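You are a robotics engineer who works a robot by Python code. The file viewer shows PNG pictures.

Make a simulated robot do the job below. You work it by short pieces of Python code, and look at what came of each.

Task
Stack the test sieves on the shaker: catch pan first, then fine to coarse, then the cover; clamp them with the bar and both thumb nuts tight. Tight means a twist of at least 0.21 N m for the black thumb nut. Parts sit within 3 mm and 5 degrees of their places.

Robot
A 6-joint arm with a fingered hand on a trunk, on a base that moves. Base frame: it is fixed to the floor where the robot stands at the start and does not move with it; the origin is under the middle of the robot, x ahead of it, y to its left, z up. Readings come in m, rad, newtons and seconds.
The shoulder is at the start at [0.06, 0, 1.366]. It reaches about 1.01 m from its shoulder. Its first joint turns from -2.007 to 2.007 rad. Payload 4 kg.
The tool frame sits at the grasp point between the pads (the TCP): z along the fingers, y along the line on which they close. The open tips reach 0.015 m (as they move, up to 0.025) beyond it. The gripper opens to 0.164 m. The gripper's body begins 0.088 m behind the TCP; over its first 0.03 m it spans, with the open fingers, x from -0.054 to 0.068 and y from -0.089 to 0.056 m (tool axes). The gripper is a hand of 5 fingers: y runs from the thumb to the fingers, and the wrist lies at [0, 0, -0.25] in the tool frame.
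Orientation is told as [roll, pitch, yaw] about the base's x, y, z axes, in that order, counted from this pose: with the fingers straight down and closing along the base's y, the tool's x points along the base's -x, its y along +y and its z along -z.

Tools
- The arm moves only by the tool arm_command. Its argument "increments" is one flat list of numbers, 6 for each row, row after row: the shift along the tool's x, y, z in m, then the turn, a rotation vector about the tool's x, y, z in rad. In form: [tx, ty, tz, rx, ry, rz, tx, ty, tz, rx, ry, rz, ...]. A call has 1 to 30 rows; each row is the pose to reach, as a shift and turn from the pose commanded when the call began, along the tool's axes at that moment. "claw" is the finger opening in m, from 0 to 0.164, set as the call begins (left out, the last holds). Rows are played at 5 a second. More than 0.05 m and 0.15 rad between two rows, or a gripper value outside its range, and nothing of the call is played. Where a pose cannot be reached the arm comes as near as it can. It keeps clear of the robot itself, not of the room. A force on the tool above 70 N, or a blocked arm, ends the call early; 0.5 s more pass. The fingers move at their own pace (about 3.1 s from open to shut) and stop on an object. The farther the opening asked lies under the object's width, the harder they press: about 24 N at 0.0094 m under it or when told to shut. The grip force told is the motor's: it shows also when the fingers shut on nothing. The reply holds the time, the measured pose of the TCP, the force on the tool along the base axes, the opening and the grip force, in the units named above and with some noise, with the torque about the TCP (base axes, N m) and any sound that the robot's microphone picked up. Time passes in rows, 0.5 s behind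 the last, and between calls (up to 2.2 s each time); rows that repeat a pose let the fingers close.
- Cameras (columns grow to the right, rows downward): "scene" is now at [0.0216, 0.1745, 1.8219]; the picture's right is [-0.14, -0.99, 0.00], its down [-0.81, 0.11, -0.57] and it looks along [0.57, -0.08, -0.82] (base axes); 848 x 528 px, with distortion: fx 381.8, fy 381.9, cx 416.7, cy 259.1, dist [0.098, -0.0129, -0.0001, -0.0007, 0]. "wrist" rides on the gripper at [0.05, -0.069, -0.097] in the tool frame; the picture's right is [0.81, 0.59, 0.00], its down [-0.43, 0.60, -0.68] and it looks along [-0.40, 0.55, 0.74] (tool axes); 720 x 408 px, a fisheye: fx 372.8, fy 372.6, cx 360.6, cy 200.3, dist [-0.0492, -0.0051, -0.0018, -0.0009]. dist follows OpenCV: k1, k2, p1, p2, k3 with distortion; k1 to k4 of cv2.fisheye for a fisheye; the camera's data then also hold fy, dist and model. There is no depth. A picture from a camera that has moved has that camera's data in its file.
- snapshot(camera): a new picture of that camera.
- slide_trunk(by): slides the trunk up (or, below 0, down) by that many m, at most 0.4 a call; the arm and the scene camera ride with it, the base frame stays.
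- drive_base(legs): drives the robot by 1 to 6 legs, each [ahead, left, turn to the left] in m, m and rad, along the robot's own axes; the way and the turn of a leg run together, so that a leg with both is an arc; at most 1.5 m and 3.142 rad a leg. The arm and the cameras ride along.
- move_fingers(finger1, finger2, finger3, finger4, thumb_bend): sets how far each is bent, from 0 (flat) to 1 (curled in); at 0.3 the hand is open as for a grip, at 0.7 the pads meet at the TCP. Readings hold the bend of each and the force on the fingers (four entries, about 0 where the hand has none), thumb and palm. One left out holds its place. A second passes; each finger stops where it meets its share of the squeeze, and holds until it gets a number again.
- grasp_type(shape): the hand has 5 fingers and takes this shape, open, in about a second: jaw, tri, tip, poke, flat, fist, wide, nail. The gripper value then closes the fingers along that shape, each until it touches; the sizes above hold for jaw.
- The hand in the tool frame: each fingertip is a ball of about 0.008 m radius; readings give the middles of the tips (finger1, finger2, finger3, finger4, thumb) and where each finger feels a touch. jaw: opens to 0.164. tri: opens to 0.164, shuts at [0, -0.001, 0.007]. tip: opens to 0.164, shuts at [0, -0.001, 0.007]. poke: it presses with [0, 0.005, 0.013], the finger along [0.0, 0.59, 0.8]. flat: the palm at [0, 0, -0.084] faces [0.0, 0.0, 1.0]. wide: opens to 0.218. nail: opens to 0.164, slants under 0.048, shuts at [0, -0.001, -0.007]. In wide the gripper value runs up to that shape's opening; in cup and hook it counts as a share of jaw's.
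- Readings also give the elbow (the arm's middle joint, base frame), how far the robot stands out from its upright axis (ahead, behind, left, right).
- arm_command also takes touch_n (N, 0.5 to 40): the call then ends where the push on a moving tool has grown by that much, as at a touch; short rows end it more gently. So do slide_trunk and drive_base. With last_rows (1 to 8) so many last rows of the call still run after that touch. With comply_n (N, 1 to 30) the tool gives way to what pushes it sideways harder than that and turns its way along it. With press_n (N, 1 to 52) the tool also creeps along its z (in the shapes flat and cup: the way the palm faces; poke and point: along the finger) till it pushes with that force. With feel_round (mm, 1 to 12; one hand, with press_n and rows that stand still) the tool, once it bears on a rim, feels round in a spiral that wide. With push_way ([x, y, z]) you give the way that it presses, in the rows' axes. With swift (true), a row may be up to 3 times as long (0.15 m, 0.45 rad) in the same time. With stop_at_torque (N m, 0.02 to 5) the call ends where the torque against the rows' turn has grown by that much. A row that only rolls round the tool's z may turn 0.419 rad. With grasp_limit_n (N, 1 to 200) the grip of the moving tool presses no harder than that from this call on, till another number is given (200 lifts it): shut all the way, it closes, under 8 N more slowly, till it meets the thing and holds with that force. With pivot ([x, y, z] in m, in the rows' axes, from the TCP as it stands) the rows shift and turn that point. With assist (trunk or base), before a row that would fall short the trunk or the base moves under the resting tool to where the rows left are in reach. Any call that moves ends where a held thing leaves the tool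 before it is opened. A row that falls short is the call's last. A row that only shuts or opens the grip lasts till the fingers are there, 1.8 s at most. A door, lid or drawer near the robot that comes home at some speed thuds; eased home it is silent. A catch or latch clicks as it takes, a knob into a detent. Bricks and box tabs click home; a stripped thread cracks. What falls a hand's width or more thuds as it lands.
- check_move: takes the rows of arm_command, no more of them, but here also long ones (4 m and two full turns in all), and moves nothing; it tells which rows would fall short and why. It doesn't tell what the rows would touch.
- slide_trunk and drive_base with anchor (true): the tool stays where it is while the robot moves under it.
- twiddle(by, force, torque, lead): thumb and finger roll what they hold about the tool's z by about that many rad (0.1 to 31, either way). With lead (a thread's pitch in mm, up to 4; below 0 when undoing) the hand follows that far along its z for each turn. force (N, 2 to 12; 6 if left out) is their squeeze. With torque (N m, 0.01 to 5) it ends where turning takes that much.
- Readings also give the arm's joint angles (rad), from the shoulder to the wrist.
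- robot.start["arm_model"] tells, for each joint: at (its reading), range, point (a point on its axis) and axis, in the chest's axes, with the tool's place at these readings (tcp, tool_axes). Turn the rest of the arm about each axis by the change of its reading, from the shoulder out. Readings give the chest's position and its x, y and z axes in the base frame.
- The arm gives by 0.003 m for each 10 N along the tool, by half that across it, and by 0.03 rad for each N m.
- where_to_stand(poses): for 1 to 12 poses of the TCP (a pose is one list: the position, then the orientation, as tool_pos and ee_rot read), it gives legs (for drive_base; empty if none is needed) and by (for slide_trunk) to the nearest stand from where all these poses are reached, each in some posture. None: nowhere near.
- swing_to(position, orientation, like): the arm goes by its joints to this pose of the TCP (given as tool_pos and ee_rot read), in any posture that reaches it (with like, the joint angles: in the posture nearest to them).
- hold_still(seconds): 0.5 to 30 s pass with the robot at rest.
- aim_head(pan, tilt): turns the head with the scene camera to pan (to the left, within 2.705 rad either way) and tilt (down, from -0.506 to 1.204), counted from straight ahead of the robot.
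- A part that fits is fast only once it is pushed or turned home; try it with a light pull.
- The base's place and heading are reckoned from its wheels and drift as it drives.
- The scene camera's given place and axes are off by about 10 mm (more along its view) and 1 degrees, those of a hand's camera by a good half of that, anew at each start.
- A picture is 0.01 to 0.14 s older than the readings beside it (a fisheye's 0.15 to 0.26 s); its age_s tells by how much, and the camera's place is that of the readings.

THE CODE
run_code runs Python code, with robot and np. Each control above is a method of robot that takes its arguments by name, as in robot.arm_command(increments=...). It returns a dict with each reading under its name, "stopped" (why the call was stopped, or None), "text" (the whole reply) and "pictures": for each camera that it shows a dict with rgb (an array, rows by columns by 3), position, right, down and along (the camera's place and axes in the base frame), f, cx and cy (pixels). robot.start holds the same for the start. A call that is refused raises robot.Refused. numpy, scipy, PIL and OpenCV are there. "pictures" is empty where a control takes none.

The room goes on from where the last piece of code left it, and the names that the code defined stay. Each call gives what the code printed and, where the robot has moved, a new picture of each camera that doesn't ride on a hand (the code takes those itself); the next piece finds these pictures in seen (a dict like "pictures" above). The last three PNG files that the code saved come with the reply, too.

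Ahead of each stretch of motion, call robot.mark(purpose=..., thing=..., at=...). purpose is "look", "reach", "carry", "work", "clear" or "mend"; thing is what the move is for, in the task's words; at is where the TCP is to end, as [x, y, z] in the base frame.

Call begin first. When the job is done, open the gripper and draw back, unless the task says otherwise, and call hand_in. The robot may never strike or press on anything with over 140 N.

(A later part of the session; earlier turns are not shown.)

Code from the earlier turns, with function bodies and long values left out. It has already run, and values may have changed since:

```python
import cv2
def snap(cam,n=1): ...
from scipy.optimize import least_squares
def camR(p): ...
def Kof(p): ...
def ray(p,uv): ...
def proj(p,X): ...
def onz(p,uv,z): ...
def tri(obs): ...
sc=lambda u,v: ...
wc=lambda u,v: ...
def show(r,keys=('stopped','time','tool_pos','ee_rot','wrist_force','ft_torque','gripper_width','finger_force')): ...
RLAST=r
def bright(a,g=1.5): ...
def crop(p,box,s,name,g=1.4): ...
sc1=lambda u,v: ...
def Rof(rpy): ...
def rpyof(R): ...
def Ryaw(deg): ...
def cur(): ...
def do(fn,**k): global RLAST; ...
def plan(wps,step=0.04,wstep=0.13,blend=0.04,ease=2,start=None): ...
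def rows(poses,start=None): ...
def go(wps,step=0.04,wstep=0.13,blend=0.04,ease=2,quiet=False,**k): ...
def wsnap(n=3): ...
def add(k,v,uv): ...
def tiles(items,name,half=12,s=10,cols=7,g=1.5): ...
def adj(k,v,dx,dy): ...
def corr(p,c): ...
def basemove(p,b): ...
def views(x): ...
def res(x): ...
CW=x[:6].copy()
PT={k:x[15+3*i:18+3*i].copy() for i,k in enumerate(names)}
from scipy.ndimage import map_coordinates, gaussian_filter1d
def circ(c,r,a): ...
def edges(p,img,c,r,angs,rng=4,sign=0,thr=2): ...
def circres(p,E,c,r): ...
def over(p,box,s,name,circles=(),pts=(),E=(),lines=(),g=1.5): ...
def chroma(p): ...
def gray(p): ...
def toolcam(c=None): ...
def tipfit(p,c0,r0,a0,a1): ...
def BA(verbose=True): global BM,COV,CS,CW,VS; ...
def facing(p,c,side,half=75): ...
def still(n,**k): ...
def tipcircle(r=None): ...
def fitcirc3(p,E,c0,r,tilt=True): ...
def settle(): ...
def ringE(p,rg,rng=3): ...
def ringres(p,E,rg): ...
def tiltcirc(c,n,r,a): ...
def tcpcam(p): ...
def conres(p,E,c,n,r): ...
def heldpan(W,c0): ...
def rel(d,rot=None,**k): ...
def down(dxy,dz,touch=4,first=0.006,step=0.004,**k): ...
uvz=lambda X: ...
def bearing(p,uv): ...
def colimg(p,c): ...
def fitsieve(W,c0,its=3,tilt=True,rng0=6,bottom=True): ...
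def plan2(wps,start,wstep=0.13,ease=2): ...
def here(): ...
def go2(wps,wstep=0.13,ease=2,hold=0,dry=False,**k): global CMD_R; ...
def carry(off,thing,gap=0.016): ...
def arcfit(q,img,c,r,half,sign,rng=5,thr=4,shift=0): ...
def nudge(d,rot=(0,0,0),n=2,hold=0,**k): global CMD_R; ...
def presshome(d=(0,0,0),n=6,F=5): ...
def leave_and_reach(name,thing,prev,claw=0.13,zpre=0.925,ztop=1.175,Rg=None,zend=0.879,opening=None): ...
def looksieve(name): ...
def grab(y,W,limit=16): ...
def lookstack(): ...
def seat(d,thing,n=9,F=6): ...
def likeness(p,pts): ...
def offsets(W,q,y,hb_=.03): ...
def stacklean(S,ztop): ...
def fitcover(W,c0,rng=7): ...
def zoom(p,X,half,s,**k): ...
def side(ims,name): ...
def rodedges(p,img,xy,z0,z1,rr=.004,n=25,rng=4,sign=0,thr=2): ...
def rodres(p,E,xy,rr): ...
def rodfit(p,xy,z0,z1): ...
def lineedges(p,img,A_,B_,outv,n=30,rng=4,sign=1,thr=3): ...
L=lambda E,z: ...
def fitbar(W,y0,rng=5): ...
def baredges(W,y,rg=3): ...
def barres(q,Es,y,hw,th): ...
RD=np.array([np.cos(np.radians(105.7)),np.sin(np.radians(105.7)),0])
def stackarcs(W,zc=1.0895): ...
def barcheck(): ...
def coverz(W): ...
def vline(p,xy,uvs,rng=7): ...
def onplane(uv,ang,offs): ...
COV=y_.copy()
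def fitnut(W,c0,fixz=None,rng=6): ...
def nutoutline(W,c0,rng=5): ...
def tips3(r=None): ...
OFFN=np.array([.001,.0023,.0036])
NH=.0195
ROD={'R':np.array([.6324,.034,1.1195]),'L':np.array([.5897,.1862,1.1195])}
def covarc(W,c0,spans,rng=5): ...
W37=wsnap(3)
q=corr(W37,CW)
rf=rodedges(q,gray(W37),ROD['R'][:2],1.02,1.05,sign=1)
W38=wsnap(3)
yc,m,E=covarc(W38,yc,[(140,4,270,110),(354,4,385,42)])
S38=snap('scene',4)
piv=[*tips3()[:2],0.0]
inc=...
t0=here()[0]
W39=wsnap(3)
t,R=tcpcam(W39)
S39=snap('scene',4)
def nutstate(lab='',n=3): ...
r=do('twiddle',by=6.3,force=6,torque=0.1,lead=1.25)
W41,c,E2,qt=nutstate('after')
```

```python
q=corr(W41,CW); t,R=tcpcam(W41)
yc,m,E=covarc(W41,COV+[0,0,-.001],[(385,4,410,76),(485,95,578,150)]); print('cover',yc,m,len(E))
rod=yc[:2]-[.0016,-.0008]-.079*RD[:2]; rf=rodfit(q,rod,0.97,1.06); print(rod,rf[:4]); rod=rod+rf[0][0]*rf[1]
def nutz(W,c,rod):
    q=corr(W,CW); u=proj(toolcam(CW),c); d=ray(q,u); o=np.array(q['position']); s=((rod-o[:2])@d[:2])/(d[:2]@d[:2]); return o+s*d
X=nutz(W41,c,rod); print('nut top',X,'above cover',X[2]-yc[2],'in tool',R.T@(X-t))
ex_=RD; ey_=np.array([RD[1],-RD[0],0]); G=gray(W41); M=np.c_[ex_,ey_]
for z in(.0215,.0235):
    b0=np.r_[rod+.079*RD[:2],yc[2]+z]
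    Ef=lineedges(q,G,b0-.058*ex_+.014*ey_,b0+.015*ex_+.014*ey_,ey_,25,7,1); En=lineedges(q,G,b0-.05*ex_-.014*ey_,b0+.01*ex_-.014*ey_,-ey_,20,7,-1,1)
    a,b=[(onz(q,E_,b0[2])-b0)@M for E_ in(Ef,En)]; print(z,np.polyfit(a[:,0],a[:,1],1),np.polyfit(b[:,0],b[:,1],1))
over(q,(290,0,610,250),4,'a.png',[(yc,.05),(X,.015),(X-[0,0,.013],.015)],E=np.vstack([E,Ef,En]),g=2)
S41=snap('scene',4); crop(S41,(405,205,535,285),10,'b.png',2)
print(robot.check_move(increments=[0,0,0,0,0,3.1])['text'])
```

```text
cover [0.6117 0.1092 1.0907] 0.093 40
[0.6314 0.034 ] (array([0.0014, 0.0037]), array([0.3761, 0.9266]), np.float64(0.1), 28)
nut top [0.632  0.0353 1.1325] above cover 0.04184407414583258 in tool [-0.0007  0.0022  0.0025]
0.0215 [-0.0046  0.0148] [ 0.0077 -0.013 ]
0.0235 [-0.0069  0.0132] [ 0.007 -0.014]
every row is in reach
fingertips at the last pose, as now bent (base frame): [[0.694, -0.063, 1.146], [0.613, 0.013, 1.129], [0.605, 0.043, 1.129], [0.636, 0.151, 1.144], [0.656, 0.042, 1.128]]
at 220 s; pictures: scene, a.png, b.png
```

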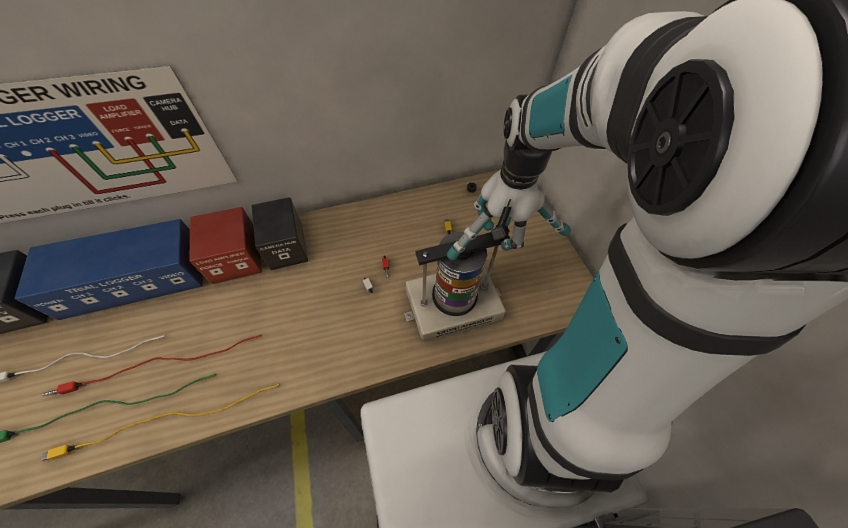

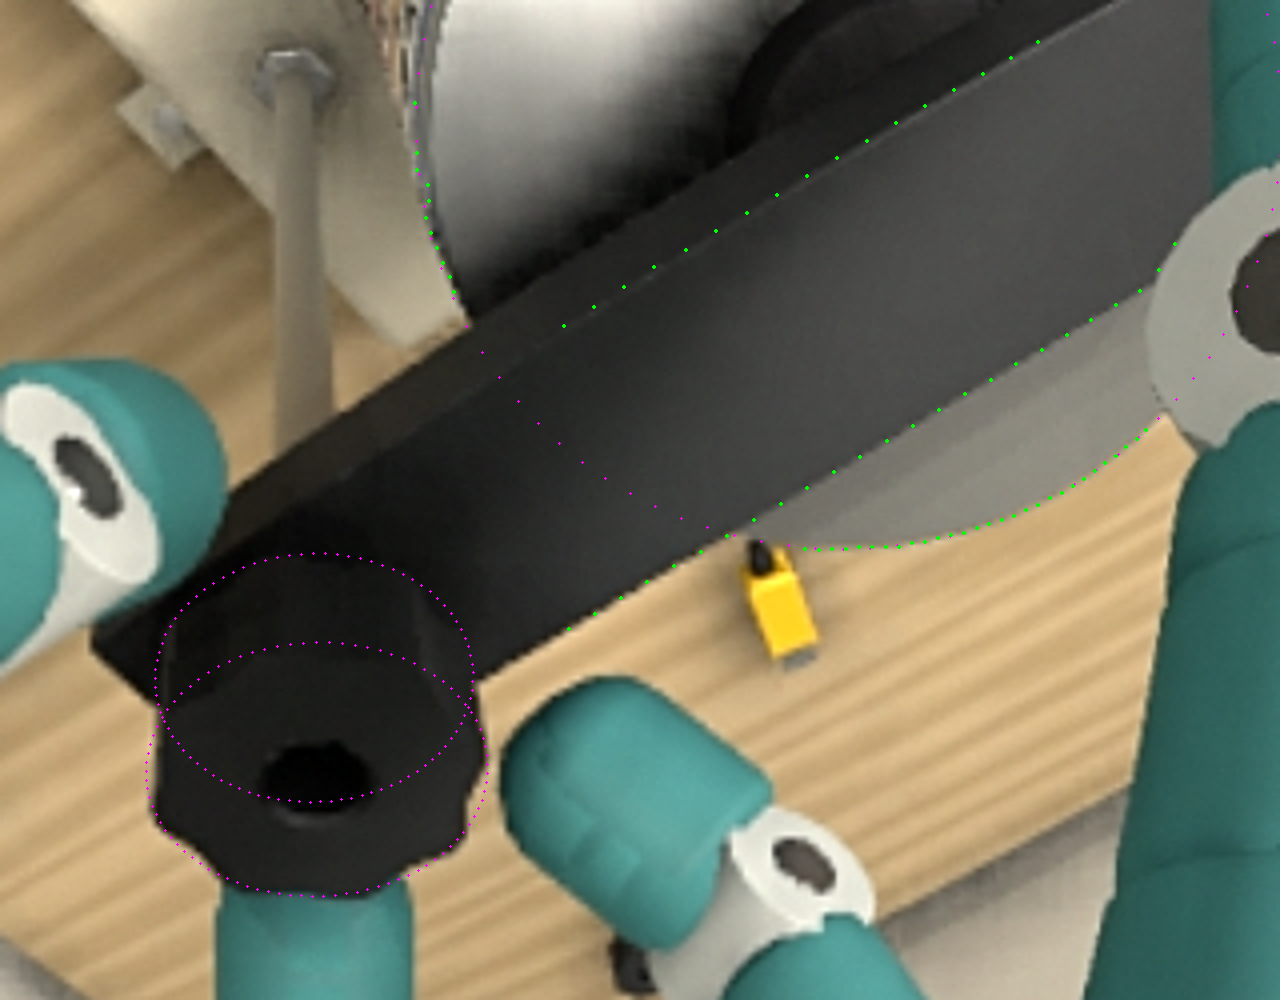

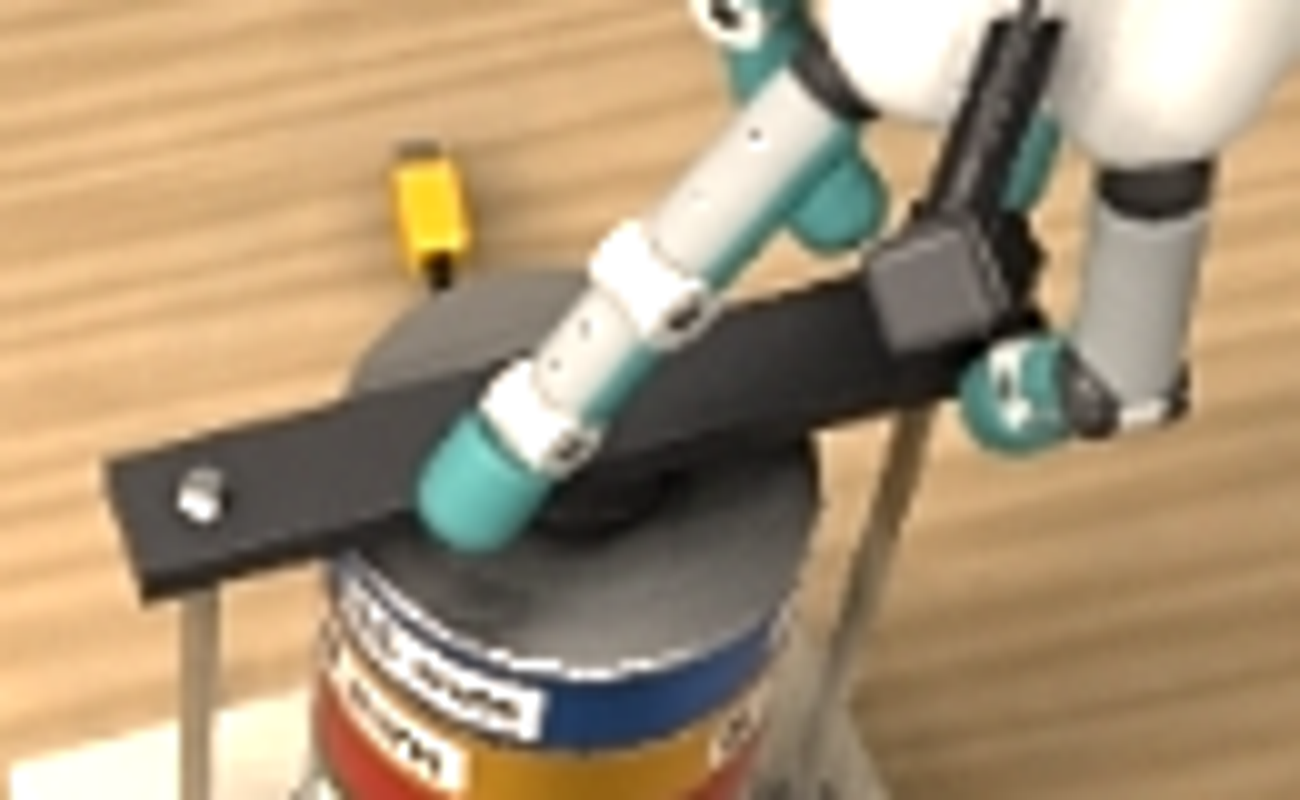

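```python
def lobes(W,c):
    """angle of the 8 lobes in the tool frame (rad, mod pi/4), from the far outline"""
    q=toolcam(CW); G=gray(W); A_=np.radians(np.arange(30,225,3.)); rs=np.arange(.011,.0175,.0001); out=[]
    for a in A_:
        uv=proj(q,np.c_[c[0]+rs*np.cos(a),c[1]+rs*np.sin(a),np.full(len(rs),c[2])]); pr=map_coordinates(G,uv[:,::-1].T,order=1)
        d=gaussian_filter1d(pr,2,order=1,mode='nearest'); out.append(rs[np.argmax(np.abs(d))])
    out=np.array(out); M=np.c_[np.ones(len(A_)),np.cos(A_),np.sin(A_),np.cos(8*A_),np.sin(8*A_)]
    k=least_squares(lambda k:M@k-out,[.014,0,0,0,0],loss='soft_l1',f_scale=.0002,x_scale=.001).x
    return round(np.arctan2(k[4],k[3])/8,3),round(np.hypot(k[3],k[4]),5)
def turn(total,step,torque,lead=1.25,**k):
    n=int(np.ceil(abs(total)/step)); v=np.ones(n+1); v[0]=.5; v[-1]=.5; a=np.cumsum(v)/v.sum()*total
    inc=[float(x) for ai in a for x in(0,0,lead*1e-3*ai/(2*np.pi),0,0,ai)]
    y0=RLAST['joint angles'][6]
    r=do('arm_command',increments=inc,**(dict(stop_at_torque=torque) if torque else {}),**k); show(r); print('turned',round(r['joint angles'][6]-y0,3),r['finger forces']); return r
def barleft(S):
    return cv2.cvtColor(S['rgb'][244:268,410:440],cv2.COLOR_RGB2GRAY).astype(np.float32)
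def shift(a,b):
    M=np.eye(2,3,dtype=np.float32); cv2.findTransformECC(a,b,M,cv2.MOTION_TRANSLATION,(3,100,1e-6),None,1); return M[:,2]
S33=snap('scene',3)
robot.mark(purpose='work',thing='thumb nut',at=[.632,.035,1.134])
r=do('arm_command',increments=[-.001,.0015,0,0,0,0]*2,claw=0.012,grasp_limit_n=7); show(r); print(tips3(),r['finger forces'])
W42,c,_,_=nutstate('gripped'); print(lobes(W42,c))
r=turn(3.05,0.25,0.08)
settle(); show(RLAST); W43,c,_,_=nutstate('turned'); print(lobes(W43,c))
S43=snap('scene',4); print('left end moved (px)',shift(barleft(S41),barleft(S43)),'ring',shift(gray(S41)[295:335,405:445].astype(np.float32),gray(S43)[295:335,405:445].astype(np.float32)))
crop(S43,(405,205,535,285),10,'b.png',2); crop(W43,(0,0,720,408),2,'a.png',2)
```

```text
{'stopped': None, 'time': 221.3, 'tool_pos': [0.6315, 0.0333, 1.1333], 'ee_rot': [0.008, -0.003, -1.342], 'wrist_force': [-0.8, -0.3, -0.5], 'ft_torque': [-0.01, -0.02, -0.02], 'gripper_width': 0.0271, 'finger_force': 6.4}
   ['touch: [-, [0.0076, 0.0112, 0.0058], [-0.0065, 0.0118, 0.0061], -, [0.0002, -0.0138, 0.0058]]', "joints allow a turn about the tool's z of: [3.142, -2.618]"]
[ 0.0007 -0.0003  0.021 ] [0.0, 1.3, 1.8, 0.0, 3.5, 0.1]
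gripped tcp [0.6315 0.0349 1.1345] [ 0.0085 -0.0037 -1.3428] nut [0.0003 0.0014 0.0036] 0.0046
(np.float64(0.389), np.float64(0.00072))
{'stopped': None, 'time': 224.6, 'tool_pos': [0.6304, 0.034, 1.1324], 'ee_rot': [-0.01, 0.002, 1.883], 'wrist_force': [-2.5, 1.4, 1.8], 'ft_torque': [-0.02, 0.04, 0.04], 'gripper_width': 0.0252, 'finger_force': 6.9}
   ['touch: [-, [0.0065, 0.0121, 0.0068], [-0.0081, 0.0111, 0.0067], -, [-0.0001, -0.014, 0.0053]]', "joints allow a turn about the tool's z of: [0.175, -5.76]"]
turned 3.053 [0.0, 3.8, 4.6, 0.0, 5.5, 0.0]
{'stopped': None, 'time': 225.1, 'tool_pos': [0.6304, 0.0341, 1.1323], 'ee_rot': [-0.011, 0.003, 1.889], 'wrist_force': [-2.4, 2.2, 1.3], 'ft_torque': [-0.05, 0.03, 0.03], 'gripper_width': 0.0252, 'finger_force': 7.4}
   ['mean force: [-2.35, 1.89, 1.02]', 'touch: [-, [0.0077, 0.0113, 0.0059], [-0.008, 0.0121, 0.0071], -, [-0.0003, -0.0133, 0.0057]]']
turned tcp [0.6324 0.0333 1.1345] [-0.0104  0.0022  1.8881] nut [-0.0018  0.0027  0.0036] 0.0051
(np.float64(0.357), np.float64(0.00072))
left end moved (px) [ 0.1211 -0.1038] ring [ 0.0748 -0.1318]
at 225 s; pictures: scene, b.png, a.png
```

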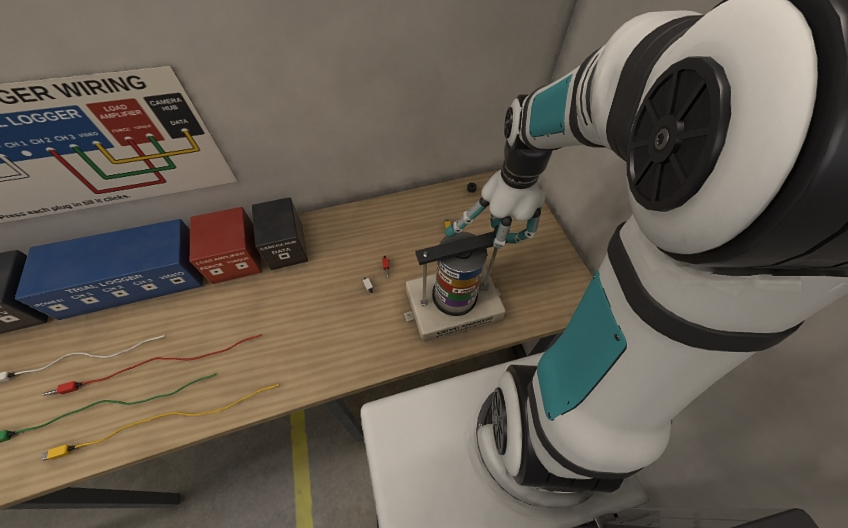

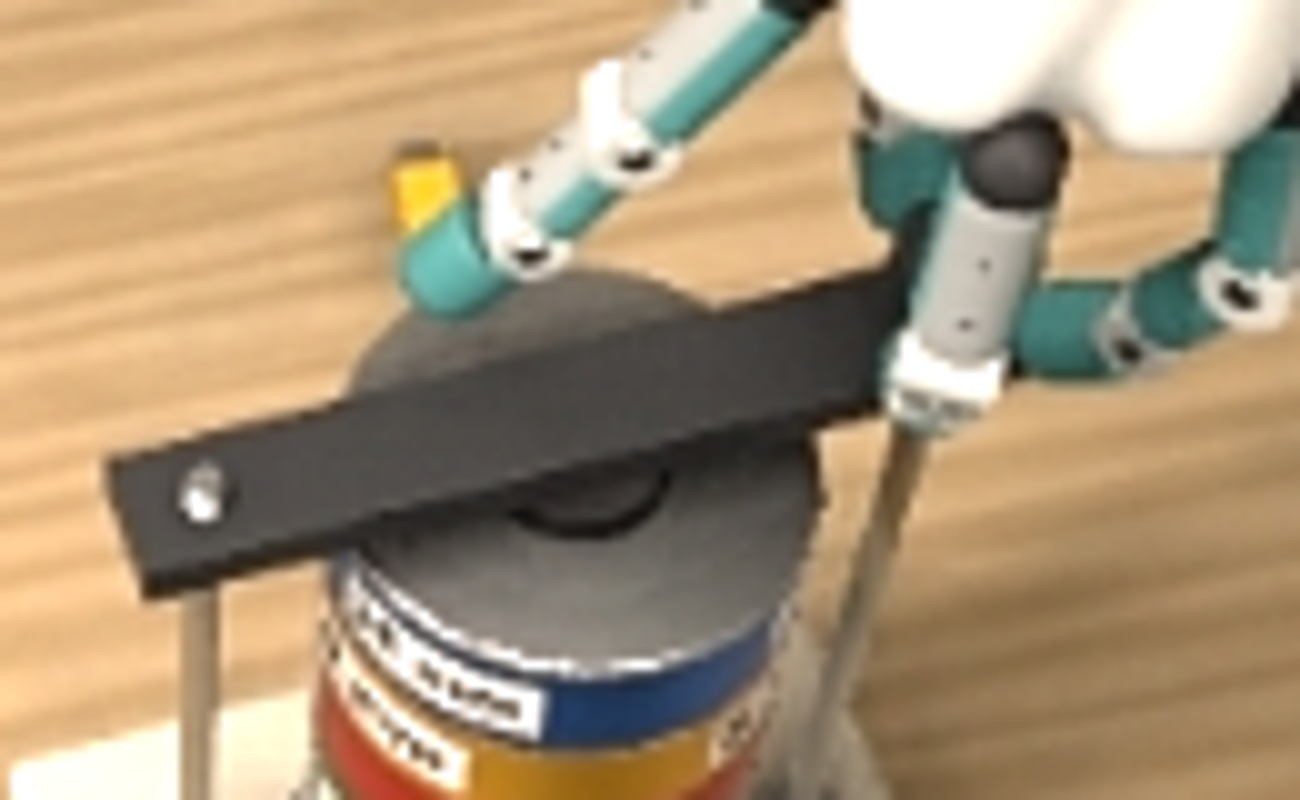

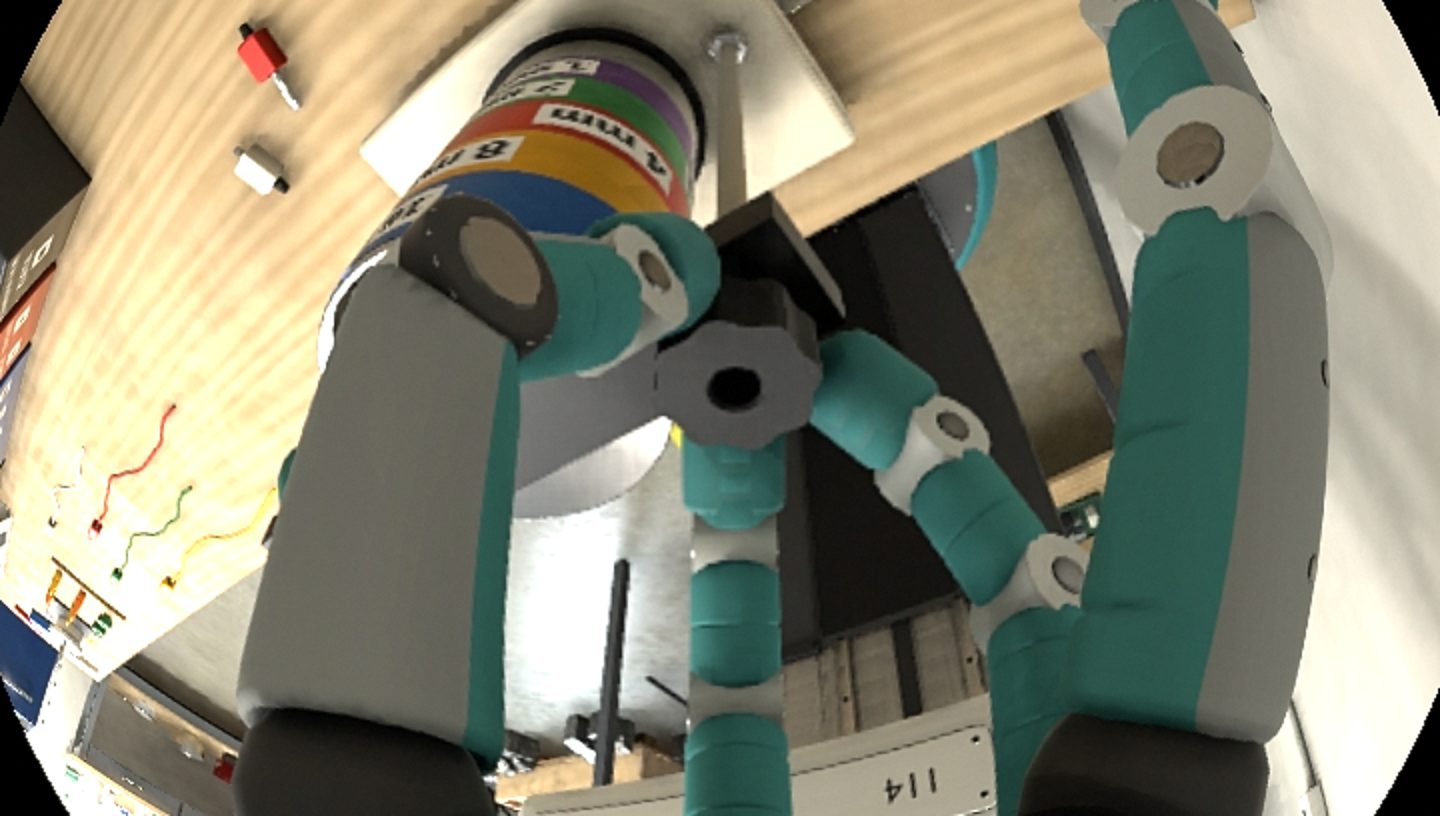

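```python
import inspect
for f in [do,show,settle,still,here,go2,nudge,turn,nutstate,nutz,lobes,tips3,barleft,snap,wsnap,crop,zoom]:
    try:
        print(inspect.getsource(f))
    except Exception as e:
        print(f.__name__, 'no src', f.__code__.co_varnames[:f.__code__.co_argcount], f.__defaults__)
print({k:v for k,v in RLAST.items() if k not in('pictures','text')})
print(RLAST['text'])
from PIL import Image
Wn=robot.snapshot(camera='wrist')
Sn=robot.snapshot(camera='scene')
print(type(Wn), Wn.keys())
```

```text
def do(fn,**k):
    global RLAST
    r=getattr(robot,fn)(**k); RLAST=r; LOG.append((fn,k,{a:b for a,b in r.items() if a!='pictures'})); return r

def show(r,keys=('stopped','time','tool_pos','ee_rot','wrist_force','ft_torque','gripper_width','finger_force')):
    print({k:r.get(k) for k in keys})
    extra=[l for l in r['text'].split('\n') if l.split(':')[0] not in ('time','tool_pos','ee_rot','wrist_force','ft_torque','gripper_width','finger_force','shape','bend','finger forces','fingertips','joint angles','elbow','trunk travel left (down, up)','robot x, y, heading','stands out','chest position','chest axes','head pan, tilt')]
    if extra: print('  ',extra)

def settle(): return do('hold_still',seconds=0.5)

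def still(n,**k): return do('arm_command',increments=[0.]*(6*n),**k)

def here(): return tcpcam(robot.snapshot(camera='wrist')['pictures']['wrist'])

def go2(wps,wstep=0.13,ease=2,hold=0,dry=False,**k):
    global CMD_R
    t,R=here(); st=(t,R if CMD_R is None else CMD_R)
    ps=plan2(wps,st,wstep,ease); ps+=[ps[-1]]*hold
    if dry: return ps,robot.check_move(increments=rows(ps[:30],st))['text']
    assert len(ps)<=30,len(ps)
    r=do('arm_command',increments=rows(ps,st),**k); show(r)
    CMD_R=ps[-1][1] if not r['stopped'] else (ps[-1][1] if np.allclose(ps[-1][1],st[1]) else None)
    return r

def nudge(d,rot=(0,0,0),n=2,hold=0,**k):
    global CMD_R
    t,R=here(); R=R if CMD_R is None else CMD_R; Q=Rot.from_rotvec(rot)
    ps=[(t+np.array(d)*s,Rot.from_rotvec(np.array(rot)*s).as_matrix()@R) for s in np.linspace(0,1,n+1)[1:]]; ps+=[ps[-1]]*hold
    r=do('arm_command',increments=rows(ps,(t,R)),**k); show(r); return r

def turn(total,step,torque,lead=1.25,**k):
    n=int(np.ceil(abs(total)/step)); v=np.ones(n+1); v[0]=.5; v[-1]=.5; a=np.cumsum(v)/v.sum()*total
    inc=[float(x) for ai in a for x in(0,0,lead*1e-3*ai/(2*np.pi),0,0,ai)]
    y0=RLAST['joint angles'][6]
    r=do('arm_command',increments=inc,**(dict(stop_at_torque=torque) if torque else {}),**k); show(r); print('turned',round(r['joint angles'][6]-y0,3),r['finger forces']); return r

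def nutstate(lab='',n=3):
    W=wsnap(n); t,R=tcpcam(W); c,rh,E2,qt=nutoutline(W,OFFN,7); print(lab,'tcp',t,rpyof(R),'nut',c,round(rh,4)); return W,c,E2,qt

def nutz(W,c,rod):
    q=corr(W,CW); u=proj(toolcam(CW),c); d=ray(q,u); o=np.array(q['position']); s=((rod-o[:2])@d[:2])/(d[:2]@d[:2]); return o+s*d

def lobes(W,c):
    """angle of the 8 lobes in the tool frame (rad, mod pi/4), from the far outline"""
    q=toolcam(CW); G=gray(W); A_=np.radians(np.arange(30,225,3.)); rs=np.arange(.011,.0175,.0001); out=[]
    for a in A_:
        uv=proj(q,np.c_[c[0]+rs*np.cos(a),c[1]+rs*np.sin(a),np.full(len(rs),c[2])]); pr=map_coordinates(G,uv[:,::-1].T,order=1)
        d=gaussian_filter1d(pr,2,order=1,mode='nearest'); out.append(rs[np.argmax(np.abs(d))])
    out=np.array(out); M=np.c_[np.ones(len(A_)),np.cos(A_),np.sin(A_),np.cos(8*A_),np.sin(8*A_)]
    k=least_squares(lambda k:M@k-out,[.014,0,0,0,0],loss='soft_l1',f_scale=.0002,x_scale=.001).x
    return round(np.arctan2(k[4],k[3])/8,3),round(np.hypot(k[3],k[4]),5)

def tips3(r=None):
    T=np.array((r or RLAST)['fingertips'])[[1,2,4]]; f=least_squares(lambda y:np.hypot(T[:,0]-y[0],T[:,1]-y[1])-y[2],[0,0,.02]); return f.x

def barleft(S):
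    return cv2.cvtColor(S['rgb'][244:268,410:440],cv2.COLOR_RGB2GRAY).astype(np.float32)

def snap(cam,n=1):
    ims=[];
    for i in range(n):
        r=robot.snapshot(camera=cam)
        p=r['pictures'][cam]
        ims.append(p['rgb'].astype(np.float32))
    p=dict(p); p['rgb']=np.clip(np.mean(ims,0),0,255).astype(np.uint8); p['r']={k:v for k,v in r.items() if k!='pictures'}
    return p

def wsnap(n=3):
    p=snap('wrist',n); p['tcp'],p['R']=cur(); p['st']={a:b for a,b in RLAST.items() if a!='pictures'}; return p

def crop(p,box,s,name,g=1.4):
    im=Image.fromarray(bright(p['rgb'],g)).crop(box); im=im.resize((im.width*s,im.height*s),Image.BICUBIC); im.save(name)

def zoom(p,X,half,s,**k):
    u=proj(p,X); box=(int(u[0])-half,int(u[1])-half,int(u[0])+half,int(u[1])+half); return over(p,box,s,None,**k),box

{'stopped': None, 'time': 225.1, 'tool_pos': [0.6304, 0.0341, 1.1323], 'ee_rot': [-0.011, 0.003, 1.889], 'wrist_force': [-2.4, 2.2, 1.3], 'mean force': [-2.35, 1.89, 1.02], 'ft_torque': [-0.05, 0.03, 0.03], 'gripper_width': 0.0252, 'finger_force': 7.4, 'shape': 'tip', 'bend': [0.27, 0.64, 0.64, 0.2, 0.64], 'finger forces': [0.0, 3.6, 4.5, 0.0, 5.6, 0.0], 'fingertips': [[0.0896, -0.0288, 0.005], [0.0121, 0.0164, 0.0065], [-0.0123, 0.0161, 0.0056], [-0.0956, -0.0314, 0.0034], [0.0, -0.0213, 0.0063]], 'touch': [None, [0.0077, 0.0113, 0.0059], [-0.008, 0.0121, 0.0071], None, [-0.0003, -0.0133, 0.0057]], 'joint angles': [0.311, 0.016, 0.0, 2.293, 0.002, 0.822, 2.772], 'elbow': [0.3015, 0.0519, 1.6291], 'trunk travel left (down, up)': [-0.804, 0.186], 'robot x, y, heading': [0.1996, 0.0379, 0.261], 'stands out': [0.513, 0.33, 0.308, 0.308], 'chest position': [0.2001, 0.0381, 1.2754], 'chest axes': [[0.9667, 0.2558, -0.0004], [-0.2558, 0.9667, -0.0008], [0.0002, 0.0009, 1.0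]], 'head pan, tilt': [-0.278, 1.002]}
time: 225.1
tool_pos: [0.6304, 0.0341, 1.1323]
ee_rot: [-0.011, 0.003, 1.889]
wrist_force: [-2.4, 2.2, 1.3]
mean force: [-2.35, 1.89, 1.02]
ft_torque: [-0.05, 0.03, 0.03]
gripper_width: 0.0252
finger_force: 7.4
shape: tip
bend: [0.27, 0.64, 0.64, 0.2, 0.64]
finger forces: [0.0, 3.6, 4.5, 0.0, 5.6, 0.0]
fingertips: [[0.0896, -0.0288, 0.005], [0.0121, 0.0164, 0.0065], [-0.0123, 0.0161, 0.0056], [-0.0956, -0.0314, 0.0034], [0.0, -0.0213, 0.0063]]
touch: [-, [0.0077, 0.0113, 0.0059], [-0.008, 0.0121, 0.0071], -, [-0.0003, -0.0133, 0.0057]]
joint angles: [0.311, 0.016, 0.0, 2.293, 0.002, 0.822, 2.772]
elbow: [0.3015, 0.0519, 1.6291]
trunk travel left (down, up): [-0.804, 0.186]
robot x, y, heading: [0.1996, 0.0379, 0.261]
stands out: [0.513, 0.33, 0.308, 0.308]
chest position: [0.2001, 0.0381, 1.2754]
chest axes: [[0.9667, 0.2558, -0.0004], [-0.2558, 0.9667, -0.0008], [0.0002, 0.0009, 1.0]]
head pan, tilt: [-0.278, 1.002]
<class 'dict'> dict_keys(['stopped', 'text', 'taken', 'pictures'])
at 225 s; pictures: none, as the robot has not moved
```

```python
W=wsnap(4); S=snap('scene',4)
crop(W,(0,0,720,408),2,'w.png')
crop(S,(300,140,600,380),4,'s.png')
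print(ROD,COV,PT)
print(lobes(W,OFFN))
```

```text
{'R': array([0.6324, 0.034 , 1.1195]), 'L': array([0.5897, 0.1862, 1.1195])} [0.6129 0.1084 1.0901] {'tablecorner': array([ 0.584 , -0.2907,  0.8441]), 'barh1': array([0.9615, 0.087 , 0.8571]), 'barh2': array([0.8117, 0.0364, 0.8577]), 'rodbaseL': array([0.5899, 0.1873, 0.9023]), 'rodbaseR': array([0.632 , 0.0357, 0.9031]), 'rodtopL': array([0.5892, 0.1885, 1.1169]), 'shFL': array([0.5126, 0.1925, 0.8957]), 'shBL': array([0.6525, 0.2316, 0.897 ]), 'shBR': array([0.7079, 0.0328, 0.8967]), 'shFR': array([ 0.567 , -0.0076,  0.8967]), 'rodtopR': array([0.6309, 0.0378, 1.1182]), 'nutBh': array([ 0.8578, -0.172 ,  0.8665]), 'tblback': array([ 1.1091, -0.1437,  0.8492]), 'blue': array([ 0.8829, -0.0432,  0.8844]), 'yel': array([0.9026, 0.232 , 0.8844]), 'red': array([0.7768, 0.1899, 0.8844]), 'pur': array([0.8383, 0.3748, 0.8844]), 'grn': array([0.652 , 0.4318, 0.8844]), 'ring': array([0.6117, 0.1105, 0.8994]), 'knob': array([0.5333, 0.3143, 0.8646]), 'nutA': array([1.0028, 0.0289, 0.8655]), 'nutB': array([ 0.8577, -0.1724,  0.8659])}
(np.float64(-0.262), np.float64(0.00061))
at 225 s; pictures: w.png, s.png
```

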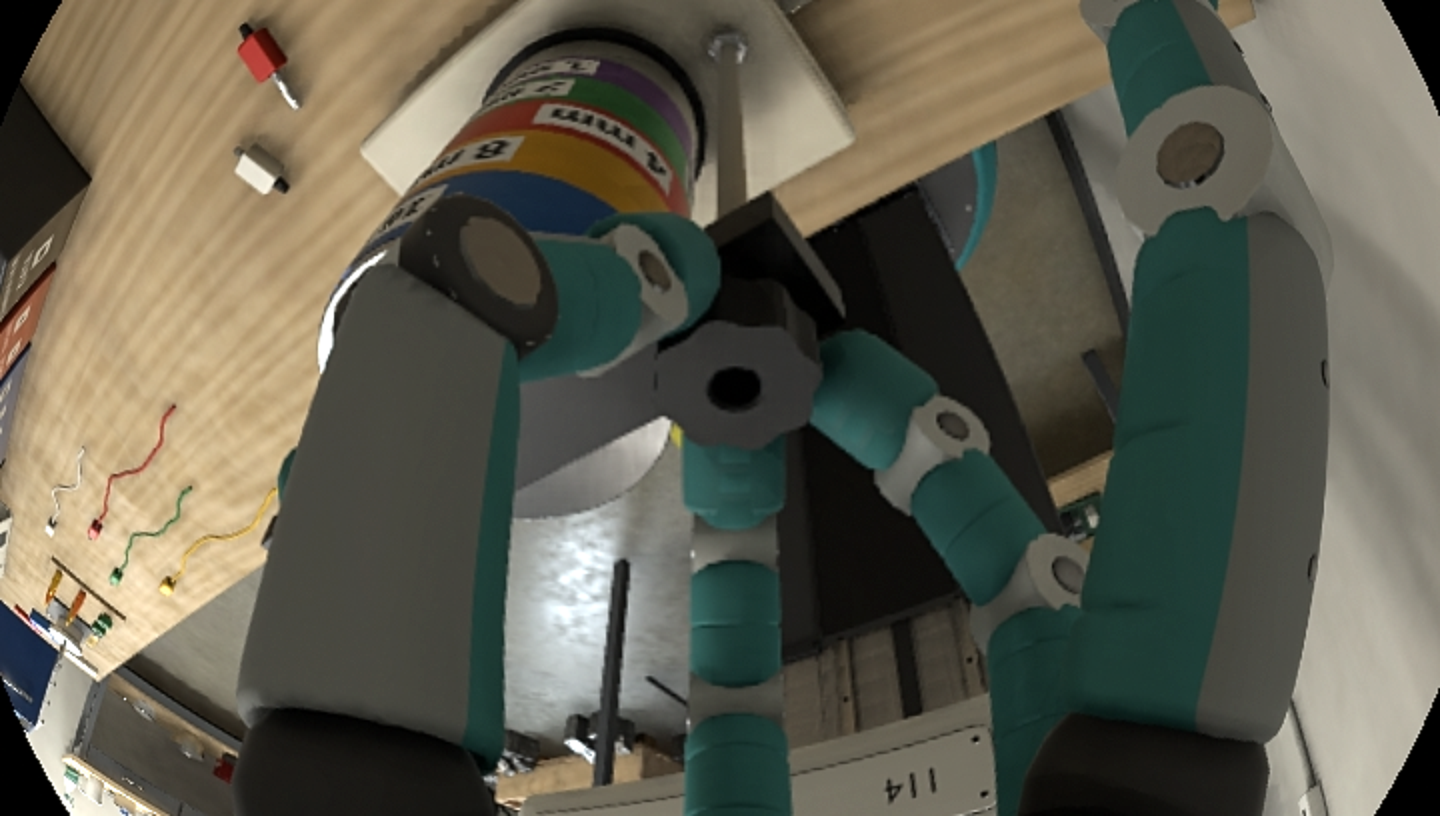

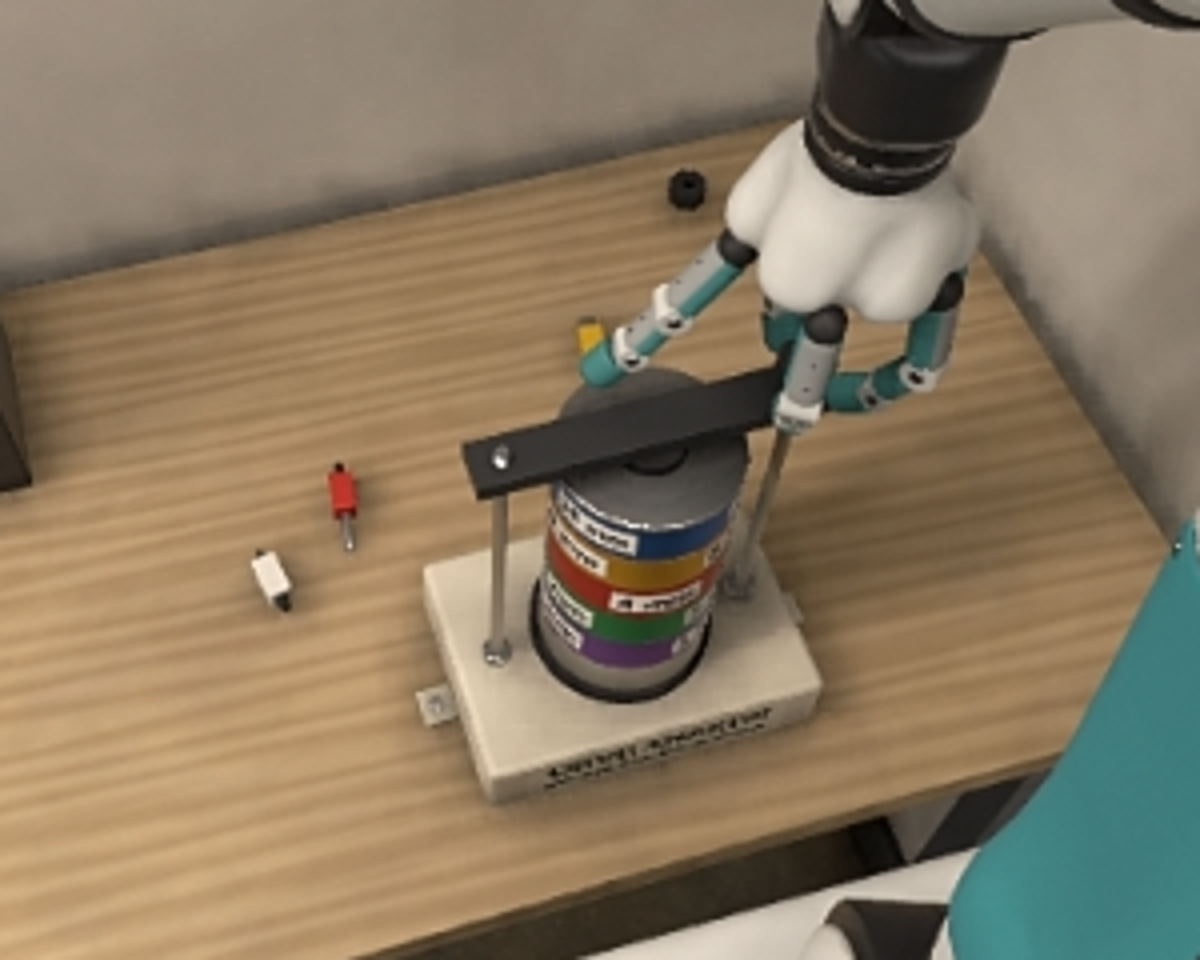

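```python
robot.mark(purpose="work",thing="thumb nut (light pull to check the thread has caught)",at=[0.631,0.034,1.135])
W0,c0,E0,qt0=nutstate('before')
r=do('arm_command',increments=[0,0,-0.001,0,0,0, 0,0,-0.002,0,0,0, 0,0,-0.002,0,0,0, 0,0,-0.002,0,0,0, 0,0,-0.002,0,0,0]); show(r); print(r.get('mean force'),r['finger forces'],r['touch'])
W1,c1,E1,qt1=nutstate('after')
a=Image.fromarray(bright(W0['rgb'],1.6)).crop((280,60,460,260)).resize((720,800),Image.BICUBIC)
b=Image.fromarray(bright(W1['rgb'],1.6)).crop((280,60,460,260)).resize((720,800),Image.BICUBIC)
im=Image.new('RGB',(1440,800)); im.paste(a,(0,0)); im.paste(b,(720,0)); im.save('w.png')
```

```text
before tcp [0.6324 0.0333 1.1345] [-0.0104  0.0022  1.8881] nut [-0.0018  0.0026  0.0036] 0.0051
{'stopped': None, 'time': 226.1, 'tool_pos': [0.6308, 0.0354, 1.134], 'ee_rot': [-0.009, 0.003, 1.889], 'wrist_force': [-1.4, 0.8, -1.6], 'ft_torque': [0.0, 0.01, 0.03], 'gripper_width': 0.025, 'finger_force': 6.3}
   ['mean force: [-1.68, 0.71, -1.43]', 'touch: [-, [0.0075, 0.0114, 0.0063], [-0.0082, 0.0112, 0.0075], -, [0.0003, -0.0135, 0.0058]]', "joints allow a turn about the tool's z of: [0.175, -5.76]"]
[-1.68, 0.71, -1.43] [0.0, 3.3, 3.9, 0.0, 4.6, 0.0] [None, [0.0075, 0.0114, 0.0063], [-0.0082, 0.0112, 0.0075], None, [0.0003, -0.0135, 0.0058]]
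after tcp [0.6313 0.0344 1.1346] [-0.009   0.0019  1.8903] nut [-0.0014  0.0022  0.0036] 0.005
at 226 s; pictures: scene, w.png
```

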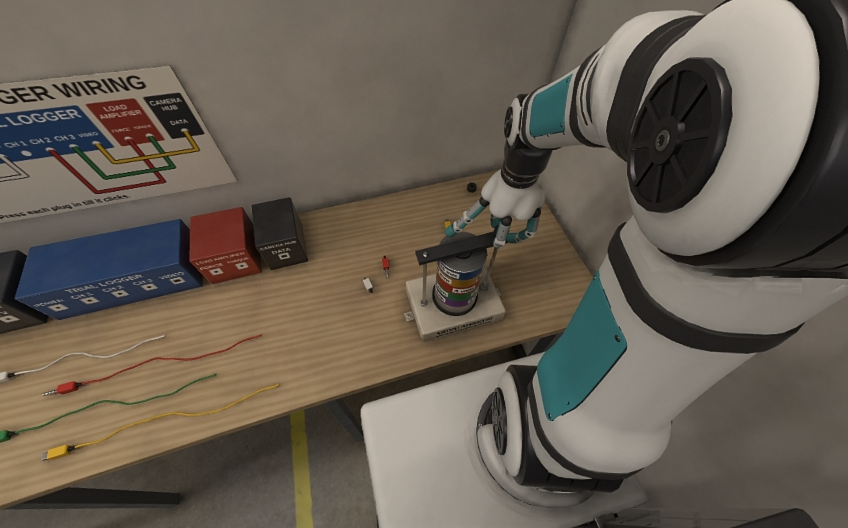

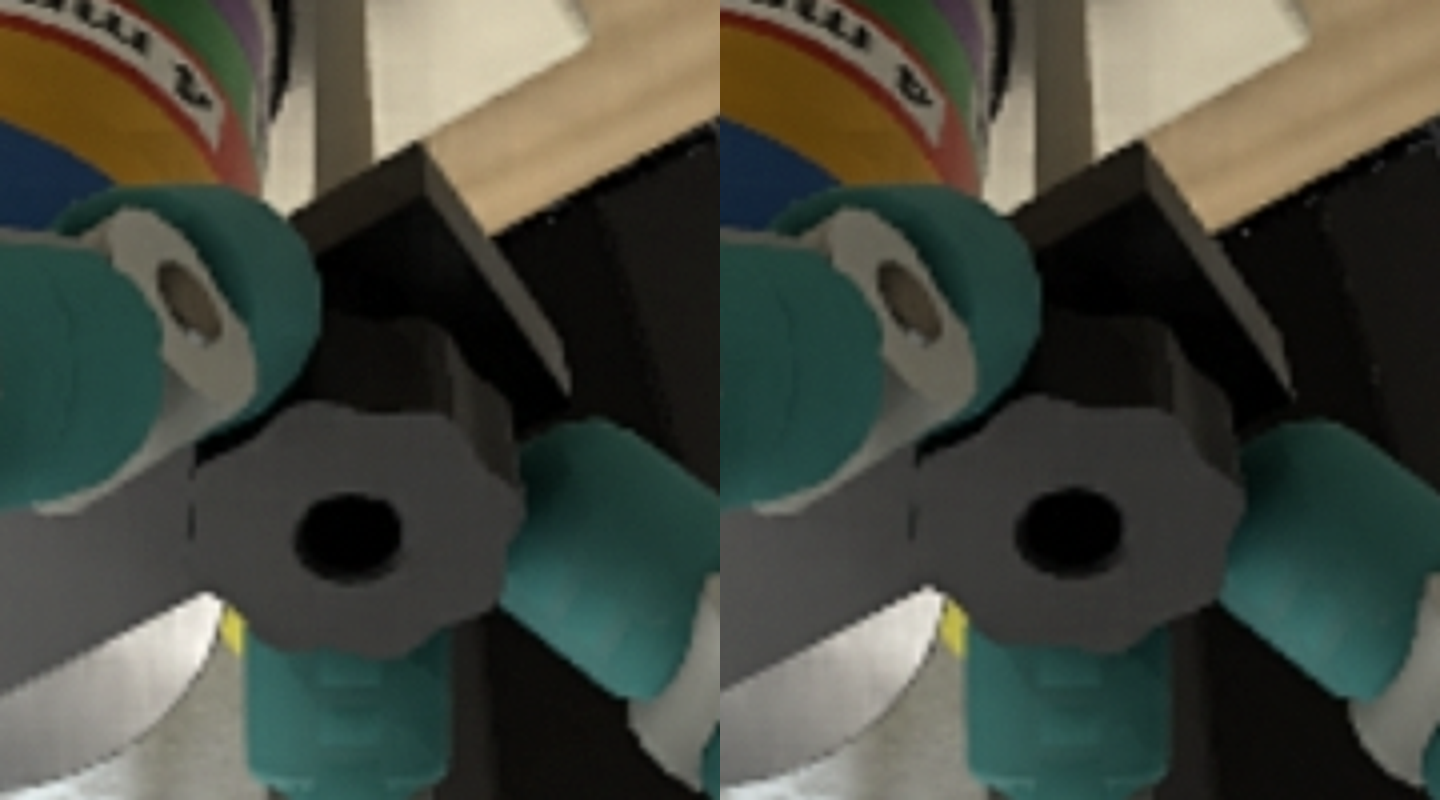

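```python
def unwind(total,d=(0,0,0),claw=0.042,step=0.40,pre=2,**k):
    t,R=here(); dt=R.T@np.array(d)
    n=int(np.ceil(abs(total)/step)); v=np.ones(n+1); v[0]=.5; v[-1]=.5; s=np.cumsum(v)/v.sum()
    inc=[0.]*(6*pre)+[float(x) for si in s for x in(*(dt*si),0,0,-abs(total)*si)]
    r=do('arm_command',increments=inc,claw=claw,**k); show(r); return r
robot.mark(purpose="reach",thing="thumb nut (wind the wrist back for a new grip)",at=[0.630,0.035,1.132])
r=unwind(5.6,(-0.0006,0.0008,-0.0015))
print(r['joint angles'])
W2,c2,E2,qt2=nutstate('open')
S2=snap('scene',4)
crop(W2,(180,20,540,300),3,'w.png',1.6)
crop(S2,(400,190,560,310),7,'s.png')
```

```text
{'stopped': None, 'time': 231.0, 'tool_pos': [0.6304, 0.0357, 1.1343], 'ee_rot': [-0.013, -0.005, 1.209], 'wrist_force': [-0.9, -0.2, 0.0], 'ft_torque': [0.02, 0.0, -0.01], 'gripper_width': 0.0398, 'finger_force': 0.0}
   ["joints allow a turn about the tool's z of: [5.76, -0.175]"]
[0.309, 0.01, 0.0, 2.295, 0.002, 0.822, -2.831]
open tcp [0.6321 0.0325 1.1347] [-0.0125 -0.0048  1.2086] nut [-0.0008  0.0018  0.0036] 0.0052
at 231 s; pictures: scene, w.png, s.png
```

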